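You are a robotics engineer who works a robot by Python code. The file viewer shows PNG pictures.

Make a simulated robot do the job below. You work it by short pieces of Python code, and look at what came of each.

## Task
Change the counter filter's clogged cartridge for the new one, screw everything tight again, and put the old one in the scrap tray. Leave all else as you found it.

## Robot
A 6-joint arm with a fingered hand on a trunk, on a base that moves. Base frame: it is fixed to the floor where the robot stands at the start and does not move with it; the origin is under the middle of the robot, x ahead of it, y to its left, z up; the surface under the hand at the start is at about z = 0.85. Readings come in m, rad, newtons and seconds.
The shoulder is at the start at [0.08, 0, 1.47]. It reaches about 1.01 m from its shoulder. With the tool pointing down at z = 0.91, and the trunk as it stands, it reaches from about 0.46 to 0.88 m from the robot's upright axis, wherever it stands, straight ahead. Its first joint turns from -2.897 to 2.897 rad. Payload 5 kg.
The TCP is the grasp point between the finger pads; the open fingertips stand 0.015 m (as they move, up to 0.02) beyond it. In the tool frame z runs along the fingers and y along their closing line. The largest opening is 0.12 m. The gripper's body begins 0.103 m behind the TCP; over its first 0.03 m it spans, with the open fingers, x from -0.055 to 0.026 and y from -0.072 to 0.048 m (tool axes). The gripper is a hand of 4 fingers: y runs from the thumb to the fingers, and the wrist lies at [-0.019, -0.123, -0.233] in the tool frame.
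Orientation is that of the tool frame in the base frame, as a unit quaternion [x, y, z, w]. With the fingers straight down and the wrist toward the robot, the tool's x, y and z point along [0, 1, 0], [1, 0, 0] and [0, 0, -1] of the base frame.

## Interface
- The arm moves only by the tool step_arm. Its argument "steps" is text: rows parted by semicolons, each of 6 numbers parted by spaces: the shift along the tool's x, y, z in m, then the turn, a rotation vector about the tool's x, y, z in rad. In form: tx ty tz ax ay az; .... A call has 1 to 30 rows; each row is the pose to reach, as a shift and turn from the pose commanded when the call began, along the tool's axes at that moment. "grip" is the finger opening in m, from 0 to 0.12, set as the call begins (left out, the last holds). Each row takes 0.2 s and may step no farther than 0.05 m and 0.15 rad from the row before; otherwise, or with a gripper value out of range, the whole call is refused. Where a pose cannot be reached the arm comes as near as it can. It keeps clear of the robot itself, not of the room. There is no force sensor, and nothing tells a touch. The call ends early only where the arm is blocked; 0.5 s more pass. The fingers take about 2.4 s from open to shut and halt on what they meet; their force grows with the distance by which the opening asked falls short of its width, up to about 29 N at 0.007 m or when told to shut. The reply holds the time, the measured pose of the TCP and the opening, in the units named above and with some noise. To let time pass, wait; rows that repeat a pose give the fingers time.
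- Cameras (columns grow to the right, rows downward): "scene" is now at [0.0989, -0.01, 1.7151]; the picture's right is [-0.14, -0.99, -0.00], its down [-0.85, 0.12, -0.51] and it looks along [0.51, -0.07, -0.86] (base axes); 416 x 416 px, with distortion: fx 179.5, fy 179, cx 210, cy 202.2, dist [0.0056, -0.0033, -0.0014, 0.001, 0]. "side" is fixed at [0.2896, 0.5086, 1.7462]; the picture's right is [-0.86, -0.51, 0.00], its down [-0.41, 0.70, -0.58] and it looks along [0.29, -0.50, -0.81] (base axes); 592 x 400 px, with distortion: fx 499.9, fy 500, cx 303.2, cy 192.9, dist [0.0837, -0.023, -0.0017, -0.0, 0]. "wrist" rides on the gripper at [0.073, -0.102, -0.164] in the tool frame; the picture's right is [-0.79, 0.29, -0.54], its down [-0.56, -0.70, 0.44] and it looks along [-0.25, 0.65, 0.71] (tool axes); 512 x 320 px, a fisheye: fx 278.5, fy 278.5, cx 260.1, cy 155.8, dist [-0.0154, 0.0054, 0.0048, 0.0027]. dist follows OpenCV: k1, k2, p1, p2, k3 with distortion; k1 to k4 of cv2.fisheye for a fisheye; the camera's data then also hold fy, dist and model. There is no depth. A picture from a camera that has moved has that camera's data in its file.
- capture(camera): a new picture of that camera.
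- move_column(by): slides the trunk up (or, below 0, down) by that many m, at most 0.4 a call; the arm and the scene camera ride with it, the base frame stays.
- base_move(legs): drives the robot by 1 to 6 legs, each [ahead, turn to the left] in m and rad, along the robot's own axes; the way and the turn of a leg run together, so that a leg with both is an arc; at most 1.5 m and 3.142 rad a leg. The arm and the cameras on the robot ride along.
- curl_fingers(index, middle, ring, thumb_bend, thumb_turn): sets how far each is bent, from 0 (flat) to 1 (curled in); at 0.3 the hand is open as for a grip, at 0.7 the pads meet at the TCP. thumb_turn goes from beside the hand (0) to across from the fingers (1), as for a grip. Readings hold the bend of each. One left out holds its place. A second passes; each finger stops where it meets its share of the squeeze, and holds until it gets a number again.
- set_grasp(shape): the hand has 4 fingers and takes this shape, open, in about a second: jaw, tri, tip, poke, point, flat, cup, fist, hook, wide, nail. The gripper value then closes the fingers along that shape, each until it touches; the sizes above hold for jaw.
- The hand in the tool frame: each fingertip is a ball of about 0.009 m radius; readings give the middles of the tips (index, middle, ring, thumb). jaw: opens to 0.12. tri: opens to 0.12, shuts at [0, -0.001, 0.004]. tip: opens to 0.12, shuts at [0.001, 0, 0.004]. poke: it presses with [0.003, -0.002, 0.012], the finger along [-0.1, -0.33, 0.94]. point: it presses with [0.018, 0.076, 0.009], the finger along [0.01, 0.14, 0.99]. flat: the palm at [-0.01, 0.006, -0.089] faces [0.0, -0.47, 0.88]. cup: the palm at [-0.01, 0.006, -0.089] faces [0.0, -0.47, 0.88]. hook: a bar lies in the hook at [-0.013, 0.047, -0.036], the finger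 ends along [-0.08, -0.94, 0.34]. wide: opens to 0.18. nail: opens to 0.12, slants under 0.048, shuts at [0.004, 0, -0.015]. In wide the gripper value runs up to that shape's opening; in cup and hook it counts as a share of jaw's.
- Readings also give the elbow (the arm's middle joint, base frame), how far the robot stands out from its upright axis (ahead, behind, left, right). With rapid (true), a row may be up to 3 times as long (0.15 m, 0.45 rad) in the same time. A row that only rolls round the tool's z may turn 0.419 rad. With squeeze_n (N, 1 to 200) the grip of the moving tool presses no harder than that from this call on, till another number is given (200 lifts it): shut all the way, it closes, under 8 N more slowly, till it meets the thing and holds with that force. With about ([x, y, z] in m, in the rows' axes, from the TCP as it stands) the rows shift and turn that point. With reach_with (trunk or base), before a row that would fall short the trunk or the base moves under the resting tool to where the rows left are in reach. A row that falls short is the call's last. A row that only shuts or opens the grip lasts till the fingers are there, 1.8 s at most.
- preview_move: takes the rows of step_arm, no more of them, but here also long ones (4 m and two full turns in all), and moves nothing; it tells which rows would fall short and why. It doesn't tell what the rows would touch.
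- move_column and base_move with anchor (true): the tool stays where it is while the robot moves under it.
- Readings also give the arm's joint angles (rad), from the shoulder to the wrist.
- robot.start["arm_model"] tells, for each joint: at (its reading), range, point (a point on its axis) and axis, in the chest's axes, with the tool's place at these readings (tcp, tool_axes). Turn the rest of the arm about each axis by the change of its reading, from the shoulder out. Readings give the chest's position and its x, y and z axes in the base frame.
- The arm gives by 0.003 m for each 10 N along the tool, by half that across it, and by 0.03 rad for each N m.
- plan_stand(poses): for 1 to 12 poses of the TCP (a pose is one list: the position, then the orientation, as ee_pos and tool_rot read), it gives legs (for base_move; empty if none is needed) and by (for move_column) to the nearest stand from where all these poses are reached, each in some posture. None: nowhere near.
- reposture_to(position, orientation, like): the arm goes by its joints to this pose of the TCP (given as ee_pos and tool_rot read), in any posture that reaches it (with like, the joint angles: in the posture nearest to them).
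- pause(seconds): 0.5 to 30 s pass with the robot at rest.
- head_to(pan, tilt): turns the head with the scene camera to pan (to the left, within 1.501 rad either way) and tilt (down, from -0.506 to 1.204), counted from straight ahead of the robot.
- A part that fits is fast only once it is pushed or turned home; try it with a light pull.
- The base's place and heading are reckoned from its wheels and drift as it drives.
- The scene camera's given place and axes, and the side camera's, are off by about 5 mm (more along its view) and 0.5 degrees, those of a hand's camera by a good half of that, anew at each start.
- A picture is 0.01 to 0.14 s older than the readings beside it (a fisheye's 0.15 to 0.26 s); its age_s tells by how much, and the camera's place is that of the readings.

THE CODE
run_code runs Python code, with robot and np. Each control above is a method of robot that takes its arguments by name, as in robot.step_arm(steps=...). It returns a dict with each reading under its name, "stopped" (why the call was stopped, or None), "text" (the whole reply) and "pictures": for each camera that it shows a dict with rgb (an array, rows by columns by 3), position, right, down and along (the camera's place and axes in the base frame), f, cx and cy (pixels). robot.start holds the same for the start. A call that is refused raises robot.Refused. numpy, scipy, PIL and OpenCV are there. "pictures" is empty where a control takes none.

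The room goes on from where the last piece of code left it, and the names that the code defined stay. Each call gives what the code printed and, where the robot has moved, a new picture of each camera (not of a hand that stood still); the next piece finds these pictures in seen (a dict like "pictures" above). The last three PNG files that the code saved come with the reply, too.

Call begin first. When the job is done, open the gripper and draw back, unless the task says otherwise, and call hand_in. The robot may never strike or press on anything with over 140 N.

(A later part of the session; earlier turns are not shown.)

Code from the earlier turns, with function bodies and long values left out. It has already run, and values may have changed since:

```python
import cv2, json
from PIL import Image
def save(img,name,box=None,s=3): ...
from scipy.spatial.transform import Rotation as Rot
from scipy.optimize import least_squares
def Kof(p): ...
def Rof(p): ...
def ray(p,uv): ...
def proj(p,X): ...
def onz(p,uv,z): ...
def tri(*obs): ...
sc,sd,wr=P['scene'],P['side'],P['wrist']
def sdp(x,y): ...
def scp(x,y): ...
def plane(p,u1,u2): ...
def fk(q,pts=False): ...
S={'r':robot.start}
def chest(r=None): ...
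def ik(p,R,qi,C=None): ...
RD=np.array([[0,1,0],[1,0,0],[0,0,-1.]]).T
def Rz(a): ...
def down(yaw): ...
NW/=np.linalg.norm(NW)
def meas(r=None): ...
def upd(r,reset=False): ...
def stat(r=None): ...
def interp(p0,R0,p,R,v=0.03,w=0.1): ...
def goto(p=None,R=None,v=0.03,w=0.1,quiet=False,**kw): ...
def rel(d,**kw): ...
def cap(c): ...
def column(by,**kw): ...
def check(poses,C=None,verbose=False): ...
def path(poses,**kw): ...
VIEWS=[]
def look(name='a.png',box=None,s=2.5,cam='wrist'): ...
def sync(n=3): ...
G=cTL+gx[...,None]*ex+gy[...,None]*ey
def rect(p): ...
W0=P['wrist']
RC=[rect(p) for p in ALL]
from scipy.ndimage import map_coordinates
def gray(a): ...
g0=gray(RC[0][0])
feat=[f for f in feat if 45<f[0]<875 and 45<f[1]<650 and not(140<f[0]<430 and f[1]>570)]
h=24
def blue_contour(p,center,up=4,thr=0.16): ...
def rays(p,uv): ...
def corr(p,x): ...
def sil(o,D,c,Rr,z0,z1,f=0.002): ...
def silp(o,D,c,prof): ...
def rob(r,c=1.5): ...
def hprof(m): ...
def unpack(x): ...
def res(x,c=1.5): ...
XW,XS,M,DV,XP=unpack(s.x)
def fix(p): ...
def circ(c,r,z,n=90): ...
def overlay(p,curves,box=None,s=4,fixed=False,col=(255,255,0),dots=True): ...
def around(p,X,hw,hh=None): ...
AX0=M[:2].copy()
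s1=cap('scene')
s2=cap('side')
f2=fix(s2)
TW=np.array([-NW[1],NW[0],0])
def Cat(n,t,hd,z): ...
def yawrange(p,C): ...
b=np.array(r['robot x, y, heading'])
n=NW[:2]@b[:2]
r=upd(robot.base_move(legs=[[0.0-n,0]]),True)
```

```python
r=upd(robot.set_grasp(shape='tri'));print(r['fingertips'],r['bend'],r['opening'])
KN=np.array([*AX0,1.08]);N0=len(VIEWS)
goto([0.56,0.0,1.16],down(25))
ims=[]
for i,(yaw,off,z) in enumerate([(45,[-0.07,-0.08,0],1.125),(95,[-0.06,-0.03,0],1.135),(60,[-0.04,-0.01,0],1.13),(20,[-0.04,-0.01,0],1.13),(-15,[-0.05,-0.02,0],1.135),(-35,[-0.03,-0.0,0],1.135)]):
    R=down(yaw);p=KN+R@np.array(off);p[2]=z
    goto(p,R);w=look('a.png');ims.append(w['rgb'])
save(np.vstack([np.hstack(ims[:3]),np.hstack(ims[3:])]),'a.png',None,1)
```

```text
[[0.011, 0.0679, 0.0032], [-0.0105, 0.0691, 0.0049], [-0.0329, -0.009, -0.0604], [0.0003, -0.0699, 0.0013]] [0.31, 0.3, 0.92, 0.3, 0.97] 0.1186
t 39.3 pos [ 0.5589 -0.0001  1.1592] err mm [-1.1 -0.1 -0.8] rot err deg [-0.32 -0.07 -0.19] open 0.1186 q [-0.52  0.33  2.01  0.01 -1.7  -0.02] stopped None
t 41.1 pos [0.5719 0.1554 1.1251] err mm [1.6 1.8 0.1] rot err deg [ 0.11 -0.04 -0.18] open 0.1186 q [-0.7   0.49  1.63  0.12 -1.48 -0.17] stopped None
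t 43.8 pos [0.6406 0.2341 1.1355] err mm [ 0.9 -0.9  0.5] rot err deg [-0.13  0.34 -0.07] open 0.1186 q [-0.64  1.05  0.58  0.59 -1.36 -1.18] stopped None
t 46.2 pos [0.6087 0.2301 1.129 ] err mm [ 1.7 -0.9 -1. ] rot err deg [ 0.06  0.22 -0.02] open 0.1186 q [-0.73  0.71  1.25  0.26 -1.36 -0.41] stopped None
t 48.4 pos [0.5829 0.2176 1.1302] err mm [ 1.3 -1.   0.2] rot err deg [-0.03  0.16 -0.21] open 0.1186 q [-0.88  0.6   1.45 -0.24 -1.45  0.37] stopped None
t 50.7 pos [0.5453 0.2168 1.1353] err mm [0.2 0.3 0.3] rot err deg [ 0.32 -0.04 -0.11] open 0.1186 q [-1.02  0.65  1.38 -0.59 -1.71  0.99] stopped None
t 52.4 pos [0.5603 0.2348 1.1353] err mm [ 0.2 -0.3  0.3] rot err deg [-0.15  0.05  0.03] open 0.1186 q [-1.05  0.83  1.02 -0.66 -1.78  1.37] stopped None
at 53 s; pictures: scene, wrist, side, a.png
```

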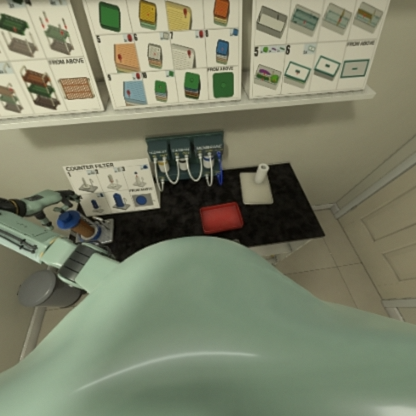

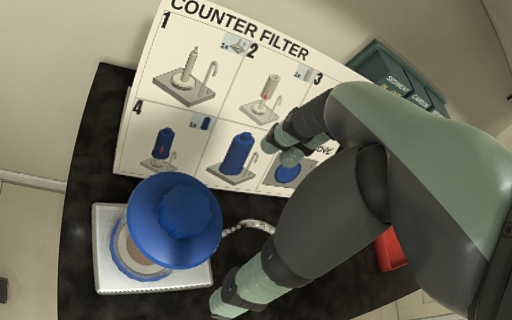

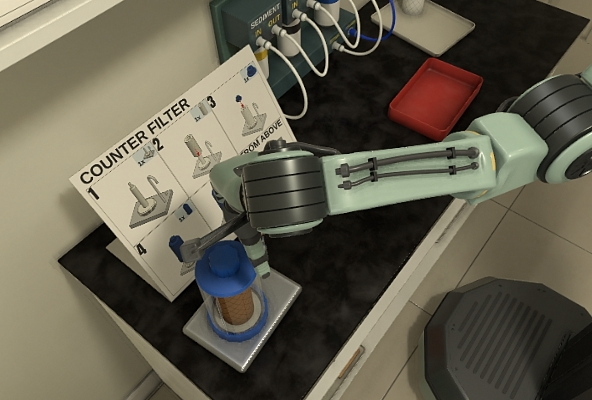

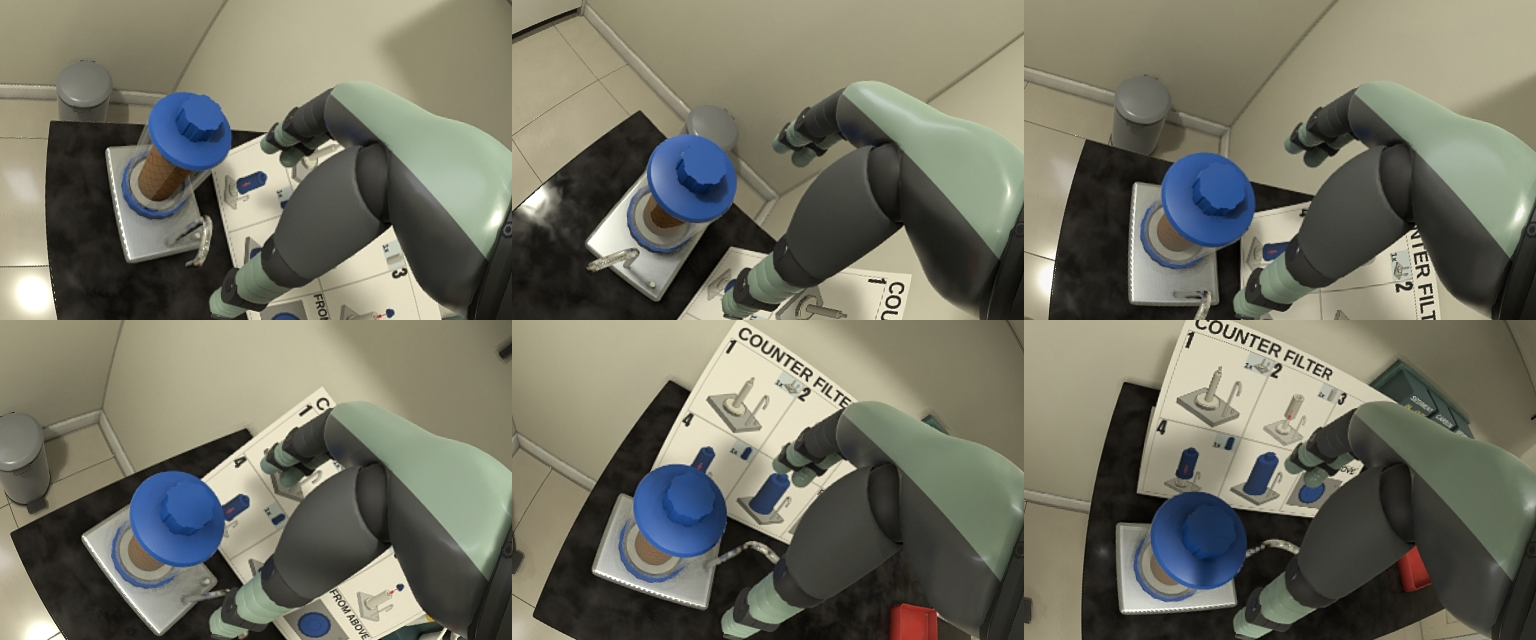

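```python
ALL=[sd,W0]+VIEWS;NB=2+N0
RC+= [rect(p) for p in VIEWS[N0:]]
OBS=[]
GS=[cv2.copyMakeBorder(gray(r_[0]),80,80,80,80,cv2.BORDER_CONSTANT) for r_ in RC];sr=45
for k,(x,y) in enumerate(feat):
    t=g0[y-h:y+h+1,x-h:x+h+1];o=[(0,RC[0][1][y,x])]
    for j in range(1,len(ALL)):
        m=cv2.matchTemplate(GS[j][y+80-h-sr:y+80+h+sr+1,x+80-h-sr:x+80+h+sr+1],t,cv2.TM_CCOEFF_NORMED)
        _,mx,_,(a,b)=cv2.minMaxLoc(m)
        if mx>0.89 and 0<a<2*sr and 0<b<2*sr:
            da=.5*(m[b,a-1]-m[b,a+1])/(m[b,a-1]-2*mx+m[b,a+1]);db=.5*(m[b-1,a]-m[b+1,a])/(m[b-1,a]-2*mx+m[b+1,a])
            xx,yy=x+a-sr+da,y+b-sr+db
            o.append((j,np.array([map_coordinates(RC[j][1][...,c],[[yy],[xx]],order=1,mode='nearest')[0] for c in (0,1)])))
    if len(o)>=5: OBS.append((G[y,x],o))
print(len(OBS),np.bincount([j for _,o in OBS for j,_ in o]))
byv={j:[(k,uv) for k,(_,o) in enumerate(OBS) for jj,uv in o if jj==j] for j in range(len(ALL))}
CON={j:rays(ALL[j],blue_contour(ALL[j],[*AX0,1.07])[::16]) for j in [0]+list(range(2,len(ALL)))}
def shift(p,d):
    q=dict(p);R=Rot.from_rotvec([0,0,d[2]]).as_matrix();c=np.array([*AX0,0])
    q['position']=R@(p['position']-c)+c+[d[0],d[1],0]
    for k in ('right','down','along'): q[k]=R@p[k]
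    return q
def unpack(x): return x[:6],x[6:12],x[12:19],x[19:22],x[22:22+6*len(ALL)].reshape(-1,6),x[22+6*len(ALL):].reshape(-1,3)
def res(x,c=1.5):
    xw,xs,m,d,dv,X=unpack(x);out=[xw[:3]/0.003,xw[3:]/0.005,xs[:3]/0.005,xs[3:]/0.009,(dv[:,:3]/0.0002).ravel(),(dv[:,3:]/0.0005).ravel()]
    for j,p in enumerate(ALL):
        q=corr(p,(xs if j==0 else xw+dv[j]))
        if j<NB: q=shift(q,d)
        if byv[j]: out.append(rob(((proj(q,X[[k for k,_ in byv[j]]])-np.array([u for _,u in byv[j]]))/0.6).ravel(),c))
        if j in CON: out.append(rob(silp(q['position'],CON[j]@Rof(q).T,m[:2],hprof(m[2:]))/0.001,c))
    return np.concatenate(out)
x0=np.r_[XW,XS,M,np.zeros(3),np.zeros(6*len(ALL)),np.array([g for g,_ in OBS]).ravel()]
s=least_squares(res,x0,x_scale=0.001,max_nfev=6,args=(10,))
s=least_squares(res,s.x,x_scale=0.001,max_nfev=8)
XW,XS,M,DR,DV,XP=unpack(s.x);print(XW,XS,M,DR,(DV*1000).round(1),np.median(np.abs(s.fun)),np.std(s.fun),sep='\n')
AX1=M[:2].copy();HM=M[2:].copy()
def fix(p): 
    if p['model']=='fisheye': return corr(p,XW)
    return shift(corr(p,XS),DR) if p['rgb'].shape[1]==592 else p
print(seen['side']['position'],sd['position'])
c=AX1;cs=[circ(c,r,z,50) for r,z in hprof(M[2:])]+[circ(c,0.052,0.875,50),circ(c,0.052,0.892,50)]
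ims=[overlay(p,cs,around(p,[*c,1.0],85),3) for p in [sd]+VIEWS[N0:N0+5]]
Image.fromarray(np.vstack([np.hstack(ims[:3]),np.hstack(ims[3:])])).save('a.png')
```

```text
79 [79 58 23 29 29 17 29 41 58 20 21 22 26 41 58]
[ 0.0013 -0.0021  0.0009 -0.0041 -0.0026  0.0011]
[-0.0028 -0.0025  0.0022  0.0023 -0.0018  0.0017]
[0.5806 0.2691 0.0469 1.0526 1.0576 0.0209 1.0875]
[0.0034 0.0091 0.0068]
[[ 0.  -0.   0.   0.   0.   0. ]
 [ 0.1  0.  -0.   0.   0.  -0. ]
 [ 0.1 -0.2 -0.   0.7  0.3  0.2]
 [-0.2 -0.  -0.  -0.  -0.5 -0.3]
 [ 0.2  0.2  0.  -0.3  0.5  0.1]
 [ 0.4  0.3 -0.1 -0.5  0.8 -0.5]
 [-0.6 -0.4 -0.   0.9 -1.2  0.4]
 [ 0.3  0.1  0.2 -0.5  0.5  0.1]
 [ 0.1  0.3  0.  -0.8  0.2 -0.4]
 [-0.  -0.2 -0.1  0.3 -0.  -0. ]
 [-0.1 -0.1  0.   0.3 -0.2  0. ]
 [-0.4  0.4 -0.  -0.7 -0.8  0.1]
 [ 0.1  0.2  0.1 -0.3  0.3 -0.3]
 [ 0.5 -0.7  0.1  1.3  1.   0.4]
 [-0.4  0.2 -0.2 -0.5 -0.9  0.1]]
0.3112620789656889
1.1026897855944704
[0.2896 0.5086 1.7462] [0.2896 0.5086 1.7462]
at 53 s; pictures: a.png
```

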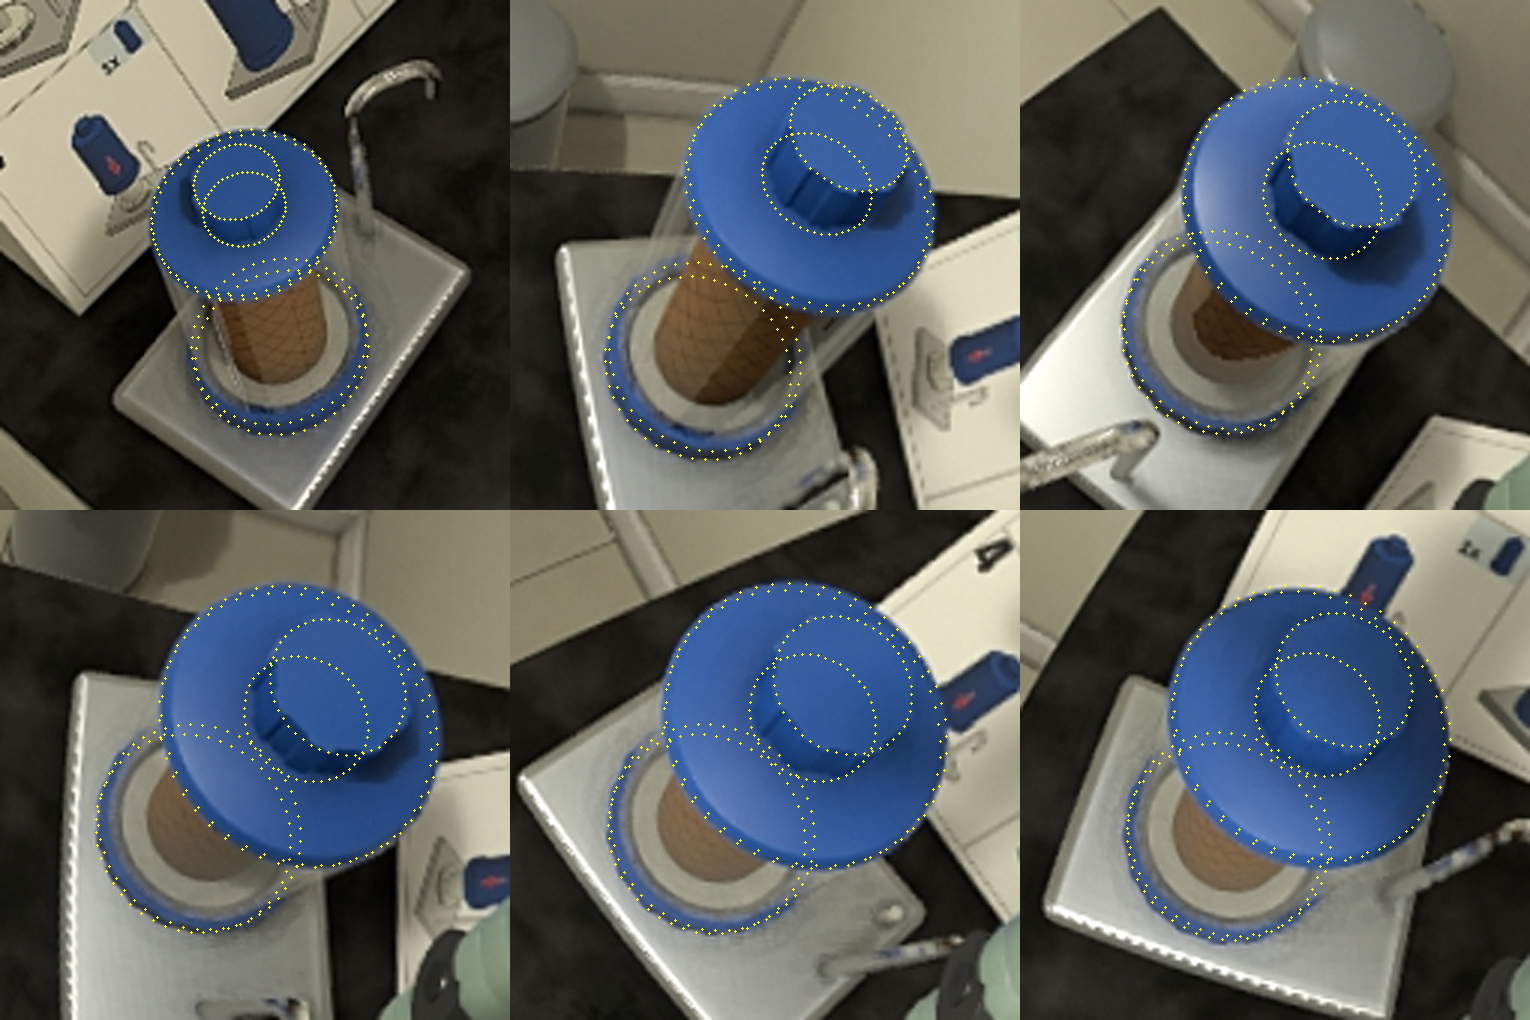

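```python
goto([*AX1,1.135],down(-10))
def grip(g,n=2,**kw):
    r=path([(S['p'],S['R'])]*n,grip=g,**kw);return r
FT={}
for g in (0.09,0.07,0.055,0.044,0.035,0.025,0.015,0.07):
    r=grip(g,1);r=upd(robot.pause(seconds=0.5));FT[g]=np.array(r['fingertips']);print(g,r['opening'],r['fingertips'],r['bend'])
```

```text
t 54.4 pos [0.5815 0.2689 1.1345] err mm [ 0.9 -0.2 -0.5] rot err deg [0.34 0.13 0.18] open 0.1186 q [-1.02  0.8   1.09 -0.55 -1.55  0.99] stopped None
0.09 0.0883 [[0.0108, 0.0538, 0.0039], [-0.0099, 0.0534, 0.0053], [-0.0338, -0.0076, -0.064], [0.0006, -0.0553, 0.0033]] [0.4, 0.4, 0.95, 0.41, 0.99]
0.07 0.0684 [[0.0114, 0.0442, 0.0039], [-0.0109, 0.0446, 0.0044], [-0.0327, -0.0085, -0.0659], [-0.0001, -0.0447, 0.0025]] [0.47, 0.47, 0.95, 0.48, 0.99]
0.055 0.0552 [[0.0115, 0.0361, 0.0052], [-0.0114, 0.0377, 0.0049], [-0.0327, -0.0085, -0.0659], [-0.0004, -0.0379, 0.0028]] [0.52, 0.52, 0.95, 0.51, 1.0]
0.044 0.0429 [[0.0107, 0.0311, 0.0047], [-0.0111, 0.031, 0.0039], [-0.0326, -0.0081, -0.0651], [0.0004, -0.0312, 0.0041]] [0.55, 0.55, 0.95, 0.56, 1.0]
0.035 0.0368 [[0.0104, 0.027, 0.0052], [-0.0116, 0.0257, 0.0039], [-0.0325, -0.0079, -0.0649], [0.0006, -0.0274, 0.003]] [0.58, 0.59, 0.95, 0.57, 1.0]
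0.025 0.0246 [[0.0125, 0.0213, 0.0046], [-0.011, 0.0222, 0.0038], [-0.0336, -0.0078, -0.0656], [-0.0003, -0.0222, 0.0028]] [0.62, 0.62, 0.95, 0.62, 1.0]
0.015 0.015 [[0.012, 0.0167, 0.0051], [-0.011, 0.0166, 0.0051], [-0.0334, -0.0077, -0.066], [0.0, -0.017, 0.0033]] [0.64, 0.65, 0.95, 0.65, 1.0]
0.07 0.0695 [[0.0117, 0.043, 0.0045], [-0.0113, 0.0432, 0.0052], [-0.0334, -0.0077, -0.066], [-0.0007, -0.0451, 0.0044]] [0.47, 0.47, 0.95, 0.46, 1.0]
at 68 s; pictures: scene, wrist, side
```

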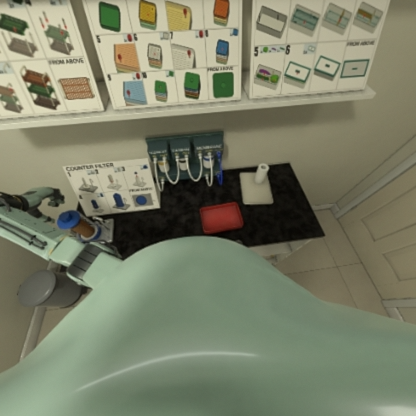

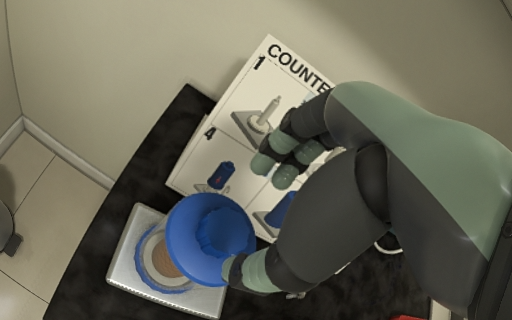

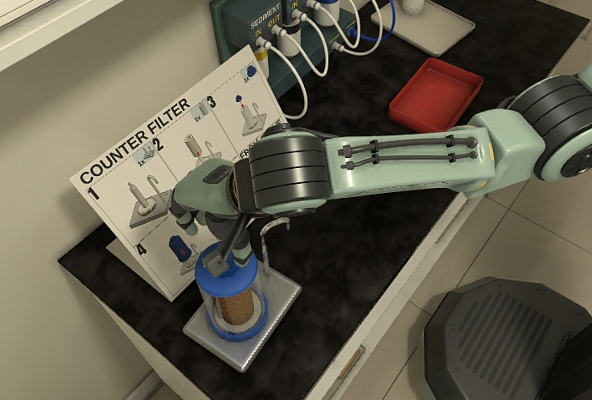

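```python
def settle_to(p,R,n=2,tol=0.0007,**kw):
    # free-air closed-loop correction
    goto(p,R,quiet=True,**kw)
    for i in range(n):
        r=upd(robot.pause(seconds=0.5));pm,Rm=meas()
        if np.linalg.norm(pm-p)<tol and np.linalg.norm(Rot.from_matrix(Rm@R.T).as_rotvec())<0.006: break
        S['p']=p+0.6*(pm-p);S['R']=Rot.from_rotvec(0.6*Rot.from_matrix(Rm@R.T).as_rotvec()).as_matrix()@R
        goto(p,R,quiet=True)
    stat()
column(-0.04,anchor=True)
settle_to(np.array([*AX1,1.11]),down(-15))
goto([*AX1,1.081],v=0.01)
def tips(r=None):
    r=r or S['r'];p,R=meas(r);return p+np.array(r['fingertips'])@R.T
def both(name='a.png',X=None,curves=[],hw=80,s=4,hs=60):
    X=meas()[0] if X is None else X
    upd(robot.pause(seconds=0.5));w=cap('wrist');w['ee']=meas();s_=cap('side');S['w']=w;S['s']=s_
    a=overlay(w,curves,around(w,X,hw),s);b=overlay(s_,curves,around(s_,X,hs),s*hw/hs)
    b=cv2.resize(b,(a.shape[1],a.shape[0]))
    Image.fromarray(np.hstack([a,b])).save(name);return w,s_
w,s_=both(curves=[circ(AX1,0.021,1.0875,30),tips()])
```

```text
time_s: 69.4
ee_pos: [0.5795, 0.2698, 1.1349]
tool_rot: [0.766, 0.643, 0.001, -0.002]
opening: 0.0695
shape: tri
bend: [0.47, 0.47, 0.95, 0.46, 1.0]
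fingertips: [[0.0122, 0.0441, 0.005], [-0.0113, 0.0432, 0.0052], [-0.0334, -0.0077, -0.066], [-0.0007, -0.0451, 0.0044]]
joint angles: [-1.019, 0.827, 0.0, 1.15, -0.555, -1.621, 0.948]
elbow: [0.2549, 0.0113, 1.2685]
trunk travel left (down, up): [-0.794, 0.046]
robot x, y, heading: [-0.0274, -0.2333, -0.118]
stands out: [0.628, 0.296, 0.667, 0.338]
chest position: [-0.0273, -0.2333, 1.5159]
chest axes: [[0.993, -0.1179, -0.0001], [0.1179, 0.993, -0.0002], [0.0001, 0.0002, 1.0]]
head pan, tilt: [-0.141, 1.033]
t 72.1 pos [0.581  0.2688 1.1101] err mm [ 0.4 -0.3  0.1] rot err deg [-0.34 -0.12  0.05] open 0.0696 q [-1.03  0.84  1.05 -0.6  -1.6   1.07] stopped None
t 73.0 pos [0.5816 0.2683 1.08  ] err mm [ 1.  -0.8 -1. ] rot err deg [-0.34 -0.12  0.05] open 0.0696 q [-1.03  0.82  1.   -0.59 -1.54  1.1 ] stopped None
at 73 s; pictures: scene, wrist, side, a.png
```

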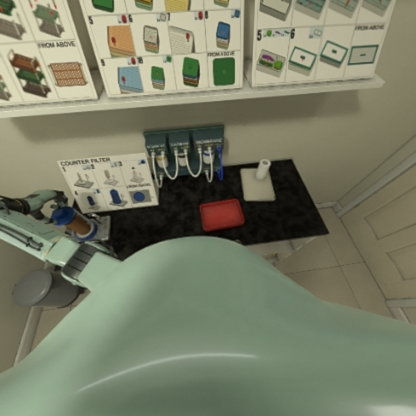

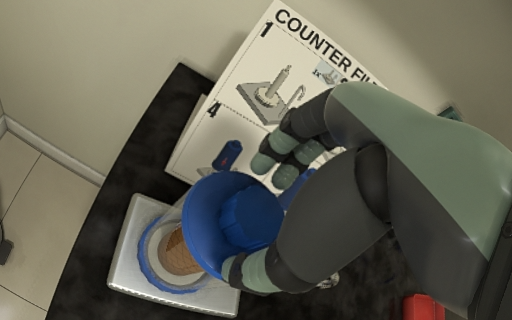

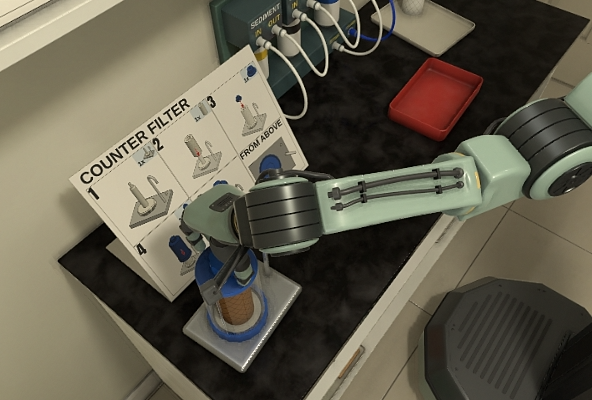

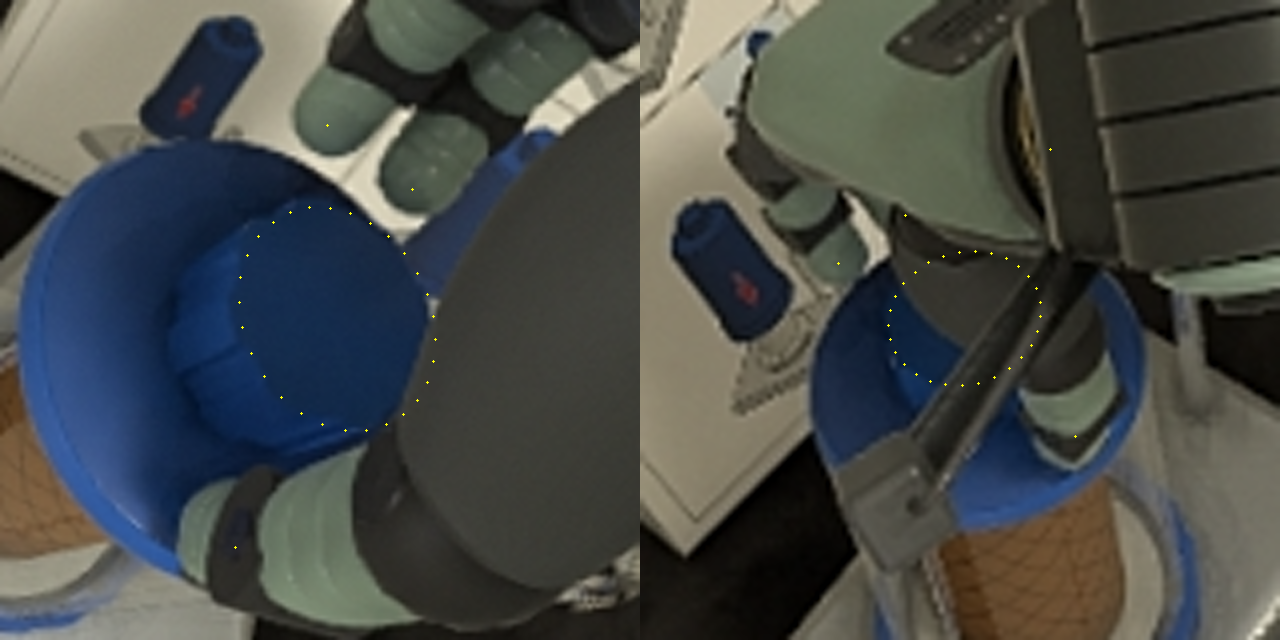

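```python
def yaw_of(R=None):
    R=meas()[1] if R is None else R;M_=R@RD.T;return np.degrees(np.arctan2(M_[1,0],M_[0,0]))
grip(0.0,1);upd(robot.pause(seconds=0.5));stat();print(S['r']['fingertips'])
wa,sa=both('a.png')
for y in (-10,-5,0,10):
    goto(None,down(y),w=0.05)
print(S['r']['fingertips'])
wb,sb=both('b.png')
```

```text
t 76.7 pos [0.5817 0.2682 1.0797] err mm [ 1.1 -0.9 -1.3] rot err deg [-0.36 -0.28 -0.02] open 0.0315 q [-1.03  0.82  1.   -0.6  -1.54  1.11] stopped None
[[0.0113, 0.0243, 0.005], [-0.0108, 0.0233, 0.0045], [-0.0327, -0.0053, -0.078], [-0.0004, -0.0298, 0.0033]]
t 77.9 pos [0.5814 0.2676 1.0811] err mm [ 0.8 -1.5  0.1] rot err deg [-0.03 -0.32 -0.55] open 0.0308 q [-1.02  0.79  1.06 -0.57 -1.52  1.02] stopped None
t 78.5 pos [0.5813 0.2677 1.0806] err mm [ 0.7 -1.4 -0.4] rot err deg [-0.25 -0.23 -1.  ] open 0.0308 q [-1.01  0.77  1.1  -0.54 -1.49  0.94] stopped None
t 79.3 pos [0.5816 0.268  1.0807] err mm [ 1.  -1.1 -0.3] rot err deg [-0.32 -0.16 -0.97] open 0.031 q [-1.    0.74  1.14 -0.5  -1.47  0.84] stopped None
t 80.6 pos [0.5812 0.2709 1.082 ] err mm [0.6 1.8 1. ] rot err deg [ 0.03 -0.32 -0.18] open 0.0292 q [-0.97  0.7   1.22 -0.4  -1.4   0.64] stopped None
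[[0.0128, 0.0225, 0.0048], [-0.0102, 0.0251, 0.0052], [-0.0327, -0.0053, -0.078], [-0.0057, -0.0286, 0.003]]
at 81 s; pictures: scene, wrist, side, a.png, b.png
```

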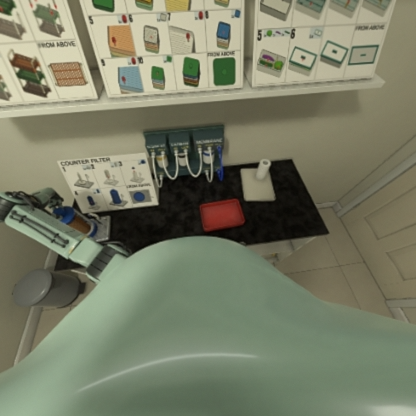

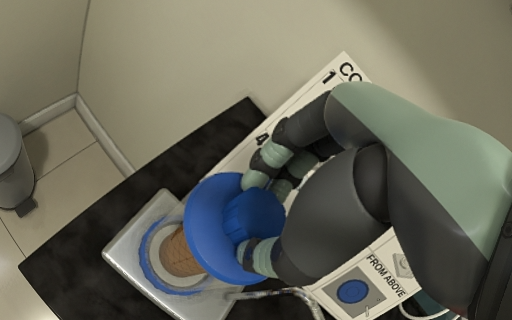

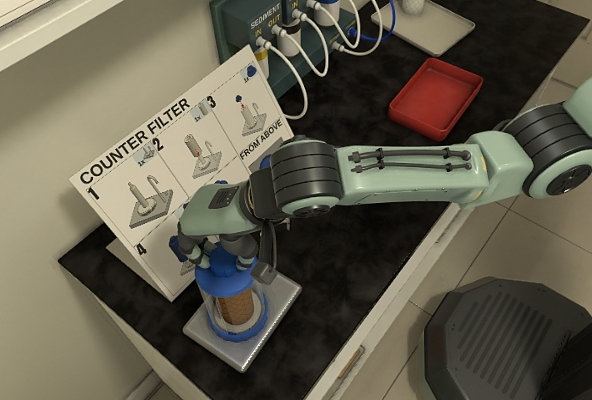

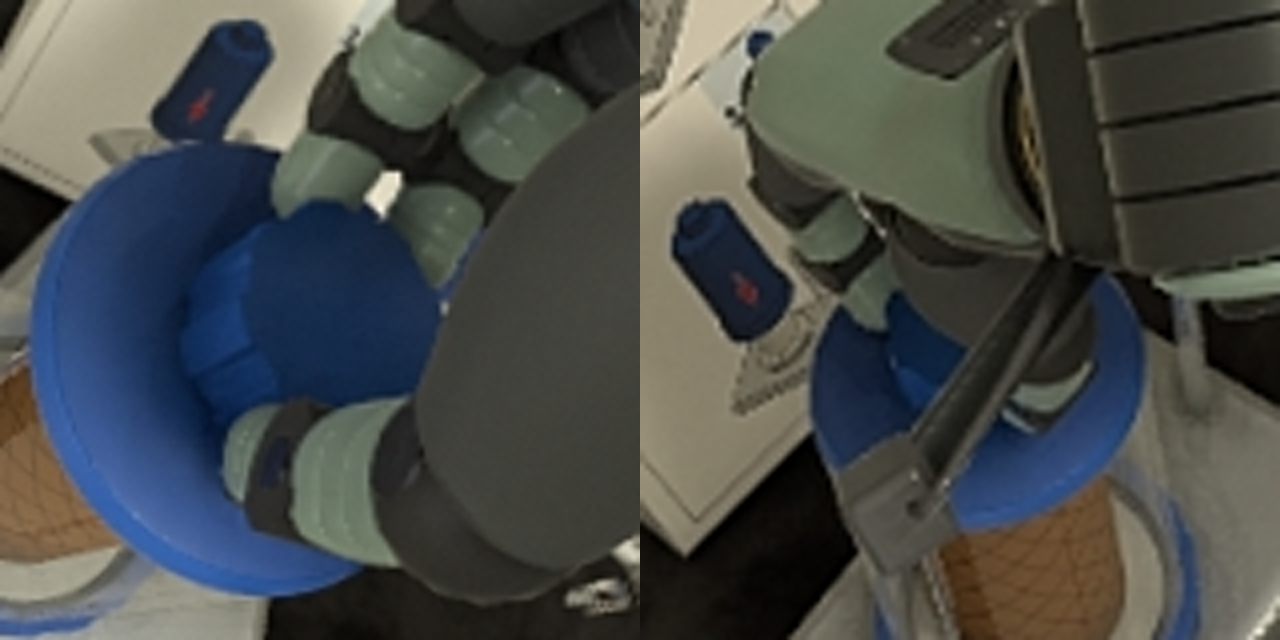

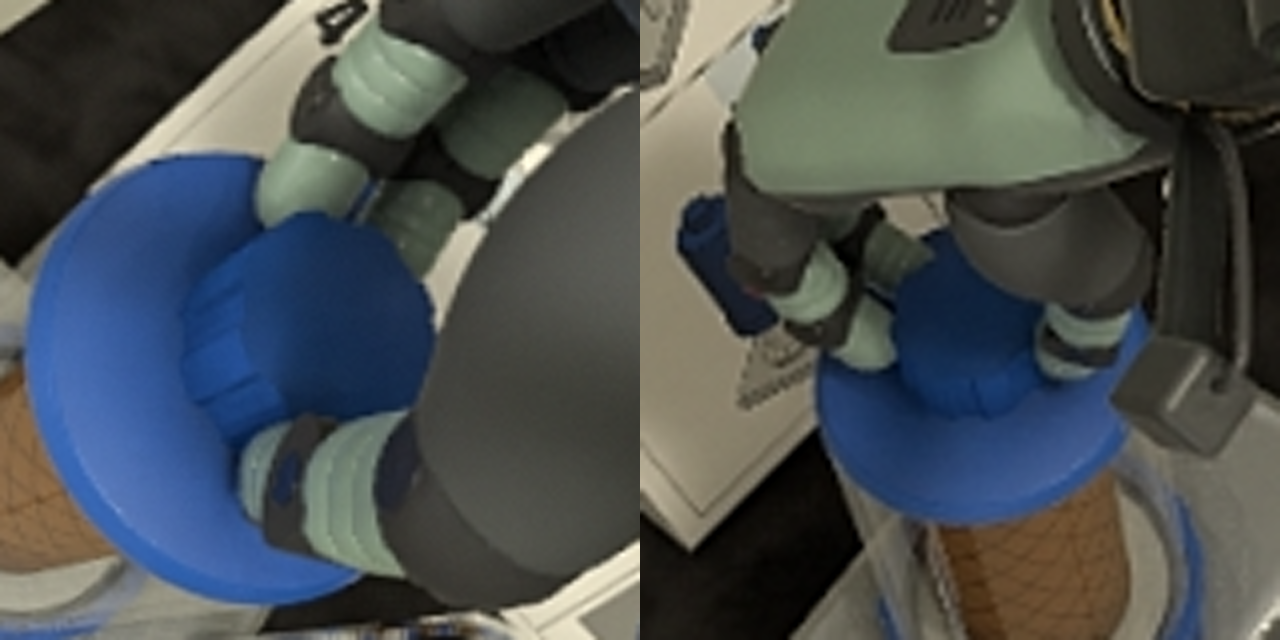

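```python
def topview(p,c,z,half=0.06,n=360):
    a=np.linspace(half,-half,n);X=np.stack([c[0]+a[:,None]+0*a[None],c[1]+a[None]+0*a[:,None],np.full((n,n),z)],-1)
    uv=proj(fix(p),X.reshape(-1,3)).reshape(n,n,2).astype(np.float32)
    return cv2.remap(p['rgb'],uv[...,0],uv[...,1],cv2.INTER_CUBIC)
def unroll(p,c,r,z0,z1,a0=0,a1=360,res=0.00025):
    a=np.radians(np.arange(a0,a1,0.25));z=np.arange(z1,z0,-res)
    X=np.stack([c[0]+r*np.cos(a)[None]+0*z[:,None],c[1]+r*np.sin(a)[None]+0*z[:,None],z[:,None]+0*a[None]],-1)
    uv=proj(fix(p),X.reshape(-1,3)).reshape(X.shape[:2]+(2,)).astype(np.float32)
    return cv2.remap(p['rgb'],uv[...,0],uv[...,1],cv2.INTER_CUBIC)
def br(a,g=0.6): return (255*(a/255.)**g).astype(np.uint8)
row1=np.hstack([br(topview(p,AX1,1.0875,0.035)) for p in (VIEWS[-4],w,wa,wb)])
row2=np.hstack([br(topview(p,AX1,0.888,0.065)) for p in (VIEWS[-4],w,wa,wb)])
row3=np.hstack([br(topview(p,AX1,0.88,0.11)) for p in (sd,s_,sa,sb)])
Image.fromarray(np.vstack([row1,row2,row3])).save('a.png')
```

```text
at 81 s; pictures: a.png
```

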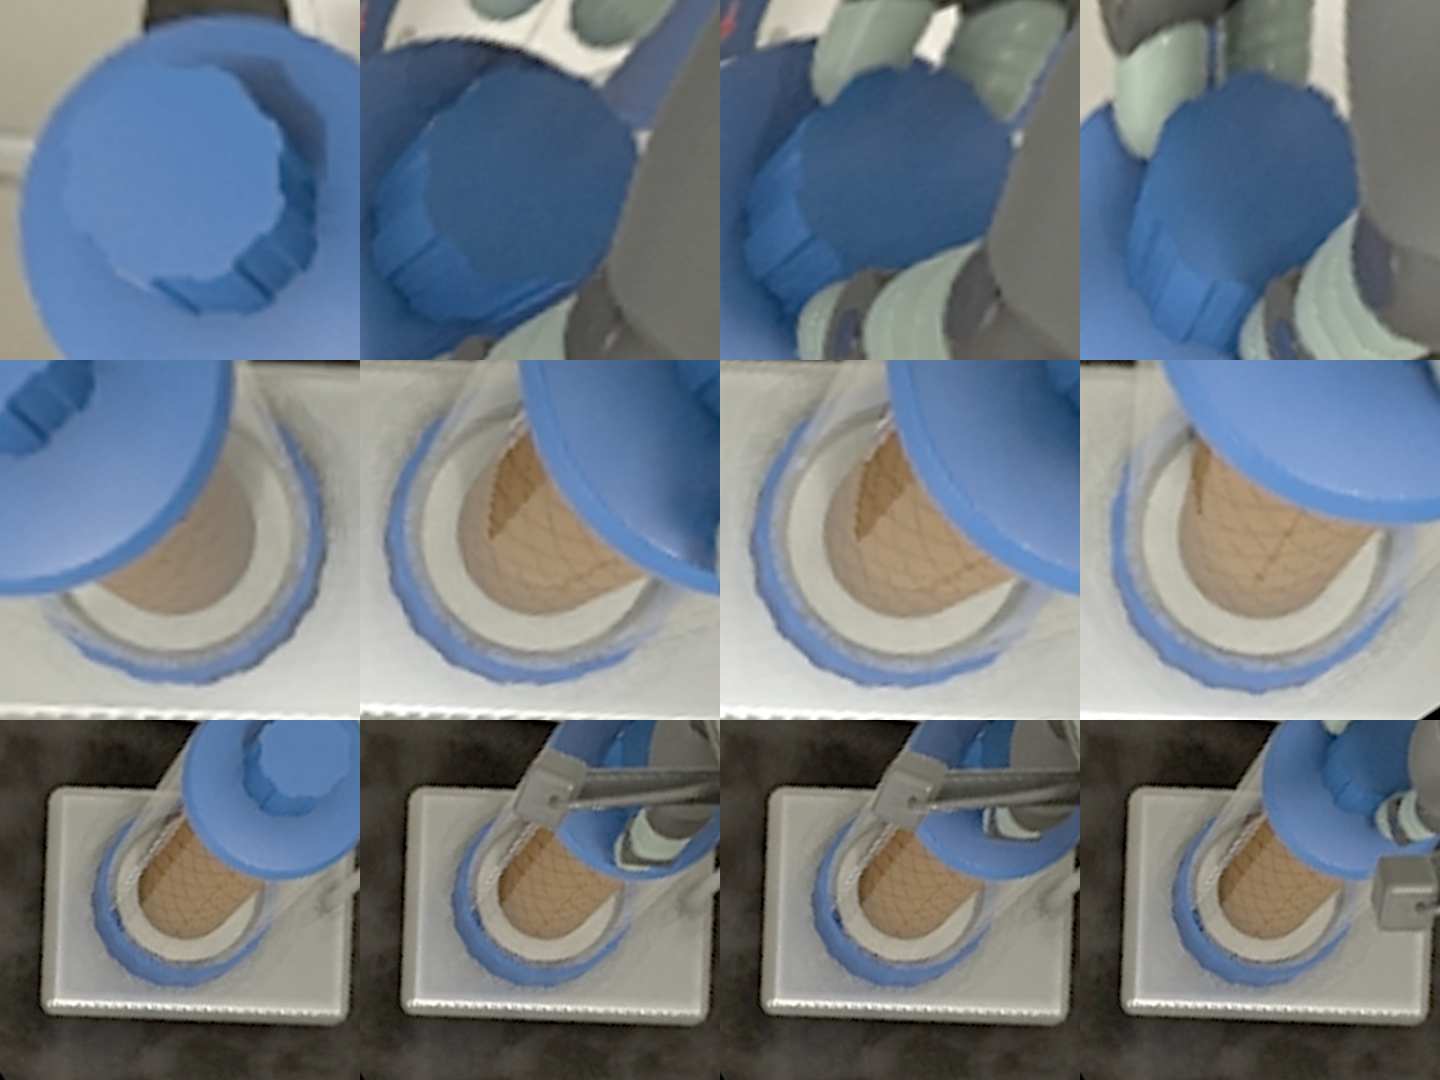

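```python
def crop_w(p,box=(170,140,320,300),s=3): 
    return cv2.resize(br(p['rgb'][box[1]:box[3],box[0]:box[2]]),None,fx=s,fy=s,interpolation=cv2.INTER_CUBIC)
ims=[crop_w(wb)]
for y in (25,45):
    goto(None,down(y),w=0.06);print(S['r']['fingertips'])
    upd(robot.pause(seconds=0.5));ims.append(crop_w(cap('wrist')))
Image.fromarray(np.hstack(ims)).save('a.png')
```

```text
t 82.5 pos [0.5827 0.2689 1.0812] err mm [ 2.1 -0.2  0.2] rot err deg [-0.03 -0.25 -0.25] open 0.0303 q [-0.92  0.67  1.28 -0.23 -1.35  0.35] stopped None
[[0.0125, 0.024, 0.0058], [-0.0103, 0.0239, 0.0051], [-0.0327, -0.0053, -0.078], [0.0009, -0.0287, 0.0028]]
t 84.4 pos [0.5828 0.268  1.0815] err mm [ 2.2 -1.1  0.5] rot err deg [ 0.06 -0.15 -0.28] open 0.0303 q [-0.85  0.67  1.28  0.03 -1.31 -0.04] stopped None
[[0.0114, 0.024, 0.0046], [-0.0103, 0.0239, 0.0051], [-0.0327, -0.0053, -0.078], [0.0009, -0.0287, 0.0028]]
at 85 s; pictures: scene, wrist, side, a.png
```

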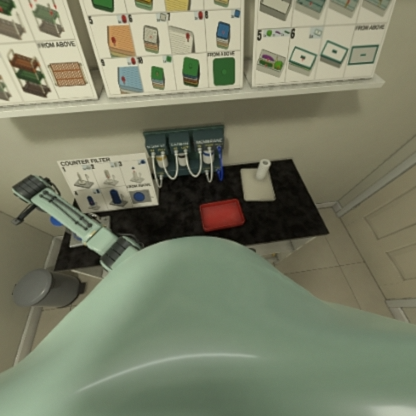

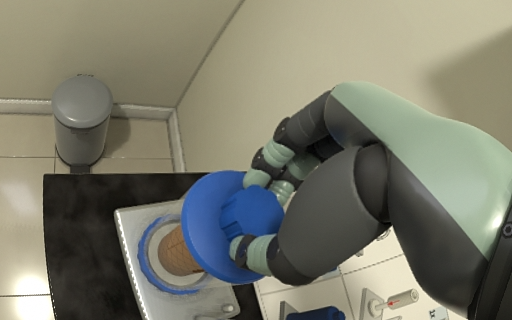

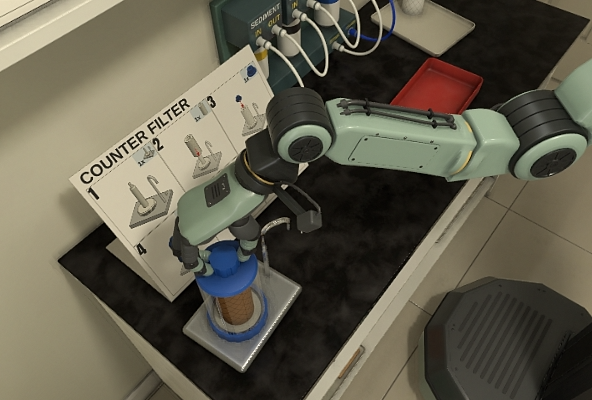

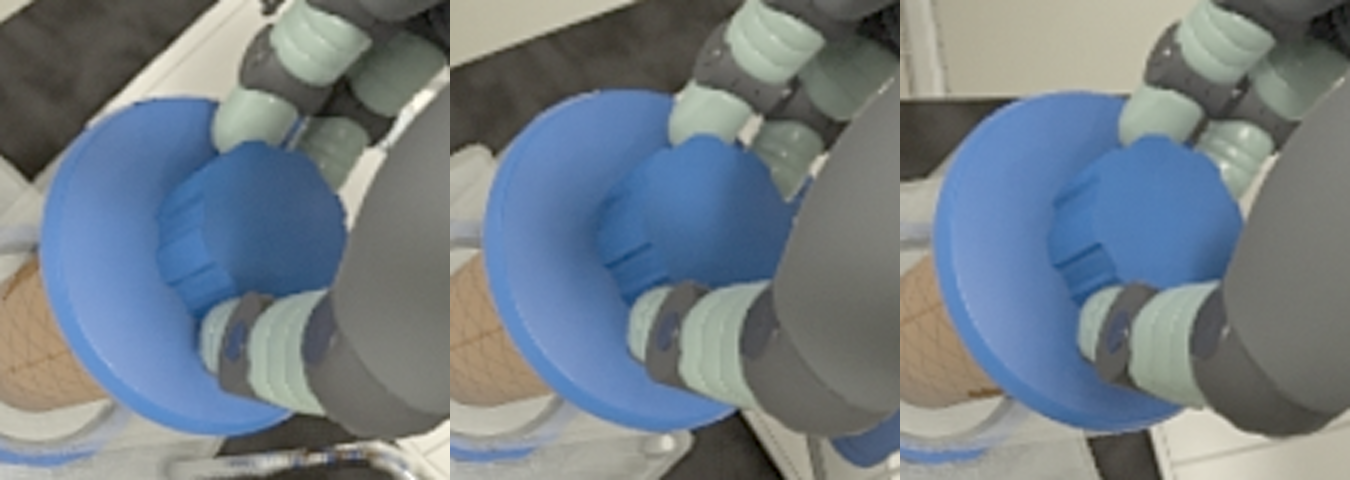

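```python
def fit_h(p,c0=None,dz0=0,free_xy=False):
    c0=AX1 if c0 is None else c0
    q=fix(p);D=rays(p,blue_contour(p,[*c0,1.065+dz0])[::4])@Rof(q).T
    def f(x):
        m=HM.copy();m[[1,2,4]]+=x[0];c=c0+(x[1:3] if free_xy else 0)
        return rob(silp(q['position'],D,c,hprof(m))/0.0007,1.0)
    s=least_squares(f,[dz0,0,0],x_scale=0.001);return s.x*1000
def pulltest(dz=0.004):
    upd(robot.pause(seconds=0.5));a=cap('wrist');sa=cap('side');z0=meas()[0][2]
    rel([0,0,dz],v=0.002);upd(robot.pause(seconds=0.5));b=cap('wrist');sb=cap('side');z1=meas()[0][2]
    print('tcp dz',round((z1-z0)*1000,1),'housing dz wrist',fit_h(a)[0].round(1),fit_h(b)[0].round(1),'side',fit_h(sa)[0].round(1),fit_h(sb)[0].round(1))
    return a,b
print('ref',fit_h(sd),fit_h(wa))
goto([*AX1,1.0815],down(95),w=0.08)
a,b=pulltest()
Image.fromarray(np.hstack([crop_w(a,(110,140,320,310)),crop_w(b,(110,140,320,310))])).save('a.png')
```

```text
ref [-0.4433  0.      0.    ] [0.9607 0.     0.    ]
t 87.5 pos [0.5818 0.2704 1.0832] err mm [1.2 1.3 1.7] rot err deg [ 0.23 -0.1  -0.19] open 0.0312 q [-0.73  0.89  0.87  0.56 -1.42 -1.04] stopped None
t 89.0 pos [0.5814 0.2702 1.0836] err mm [ 0.8  1.1 -1.9] rot err deg [ 0.  -0.  -0.3] open 0.0307 q [-0.73  0.88  0.88  0.56 -1.42 -1.03] stopped None
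tcp dz 0.3 housing dz wrist -0.8 -0.8 side 1.4 1.6
at 89 s; pictures: scene, wrist, side, a.png
```

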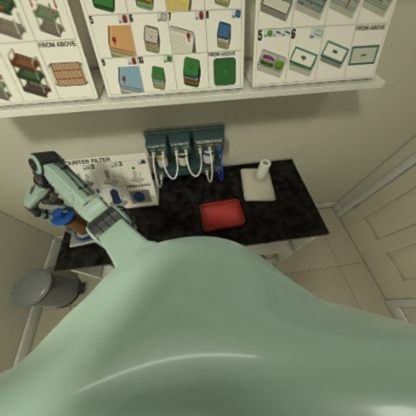

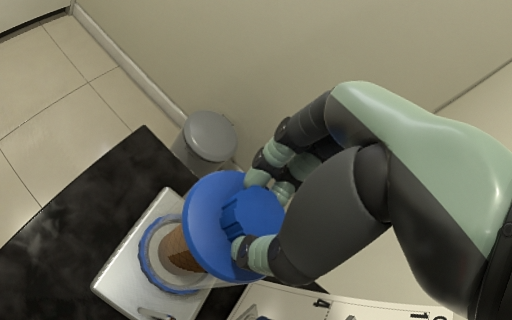

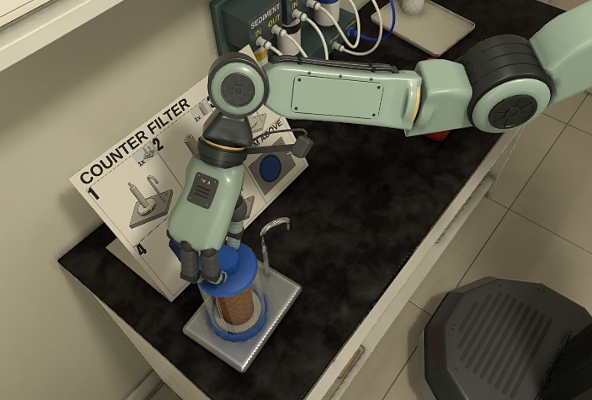

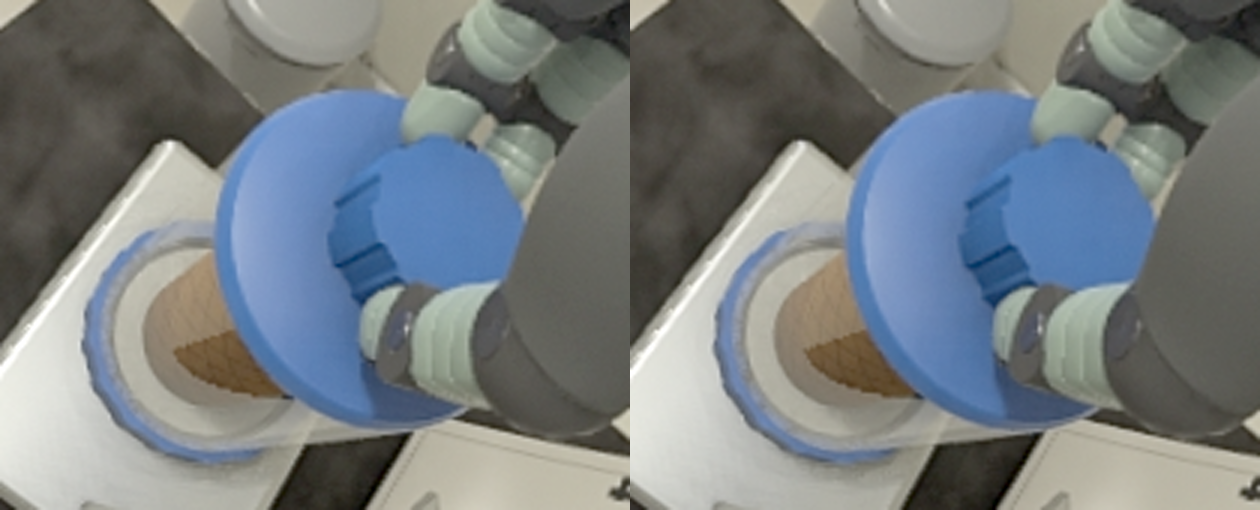

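```python
def arc(c,y0,y1,z0,z1,step=5,off=(0,0,0),**kw):
    n=max(1,int(np.ceil(abs(y1-y0)/step)))
    ps=[(np.array([*c,z0+(z1-z0)*k/n])-down(y0+(y1-y0)*k/n)@np.array(off),down(y0+(y1-y0)*k/n)) for k in range(1,n+1)]
    r=path(ps,**kw);return r
rel([0,0,-0.003])
grip(0.065,1);upd(robot.pause(seconds=0.5));stat()
arc(AX1,95,-15,1.0825,1.0825,step=7.5);stat()
grip(0.0,1);upd(robot.pause(seconds=0.5));stat();print(S['r']['fingertips'])
wa=cap('wrist')
for y0,y1,z0,z1 in [(-15,40,1.0825,1.0835),(40,95,1.0835,1.0845)]:
    arc(AX1,y0,y1,z0,z1);stat()
a,b=pulltest()
Image.fromarray(np.hstack([crop_w(x,(130,140,320,310),2.6) for x in (wa,a,b)])).save('a.png')
```

```text
t 89.8 pos [0.5814 0.2702 1.0834] err mm [0.8 1.1 0.9] rot err deg [ 0.12 -0.11 -0.41] open 0.0307 q [-0.73  0.88  0.87  0.56 -1.42 -1.03] stopped None
t 91.9 pos [0.5808 0.2688 1.0828] err mm [ 0.2 -0.3  0.3] rot err deg [ 0.12 -0.11 -0.3 ] open 0.0652 q [-0.73  0.89  0.87  0.56 -1.42 -1.03] stopped None
t 95.4 pos [0.5824 0.2699 1.0835] err mm [1.8 0.8 1. ] rot err deg [-0.36 -0.28 -0.27] open 0.0652 q [-1.03  0.83  1.   -0.6  -1.55  1.11] stopped None
t 98.0 pos [0.582  0.2682 1.0836] err mm [ 1.4 -0.9  1.1] rot err deg [-0.27 -0.21  0.05] open 0.0343 q [-1.03  0.82  1.   -0.59 -1.55  1.1 ] stopped None
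[[0.0111, 0.0242, 0.0033], [-0.0118, 0.0252, 0.0043], [-0.0331, -0.0071, -0.075], [-0.0006, -0.0286, 0.004]]
t 100.9 pos [0.5816 0.2692 1.0848] err mm [1.  0.1 1.3] rot err deg [-0.1  -0.21 -0.05] open 0.0338 q [-0.87  0.67  1.3  -0.04 -1.32  0.05] stopped None
t 103.5 pos [0.5819 0.269  1.0853] err mm [ 1.3 -0.1  0.8] rot err deg [ 0.12 -0.22 -0.19] open 0.0338 q [-0.73  0.88  0.88  0.55 -1.43 -1.03] stopped None
t 104.7 pos [0.5816 0.2691 1.085 ] err mm [ 1.  -0.  -3.5] rot err deg [ 0.   -0.11 -0.19] open 0.0336 q [-0.73  0.88  0.88  0.55 -1.43 -1.03] stopped None
tcp dz -0.2 housing dz wrist -0.5 0.7 side 2.4 2.3
at 105 s; pictures: scene, wrist, side, a.png
```

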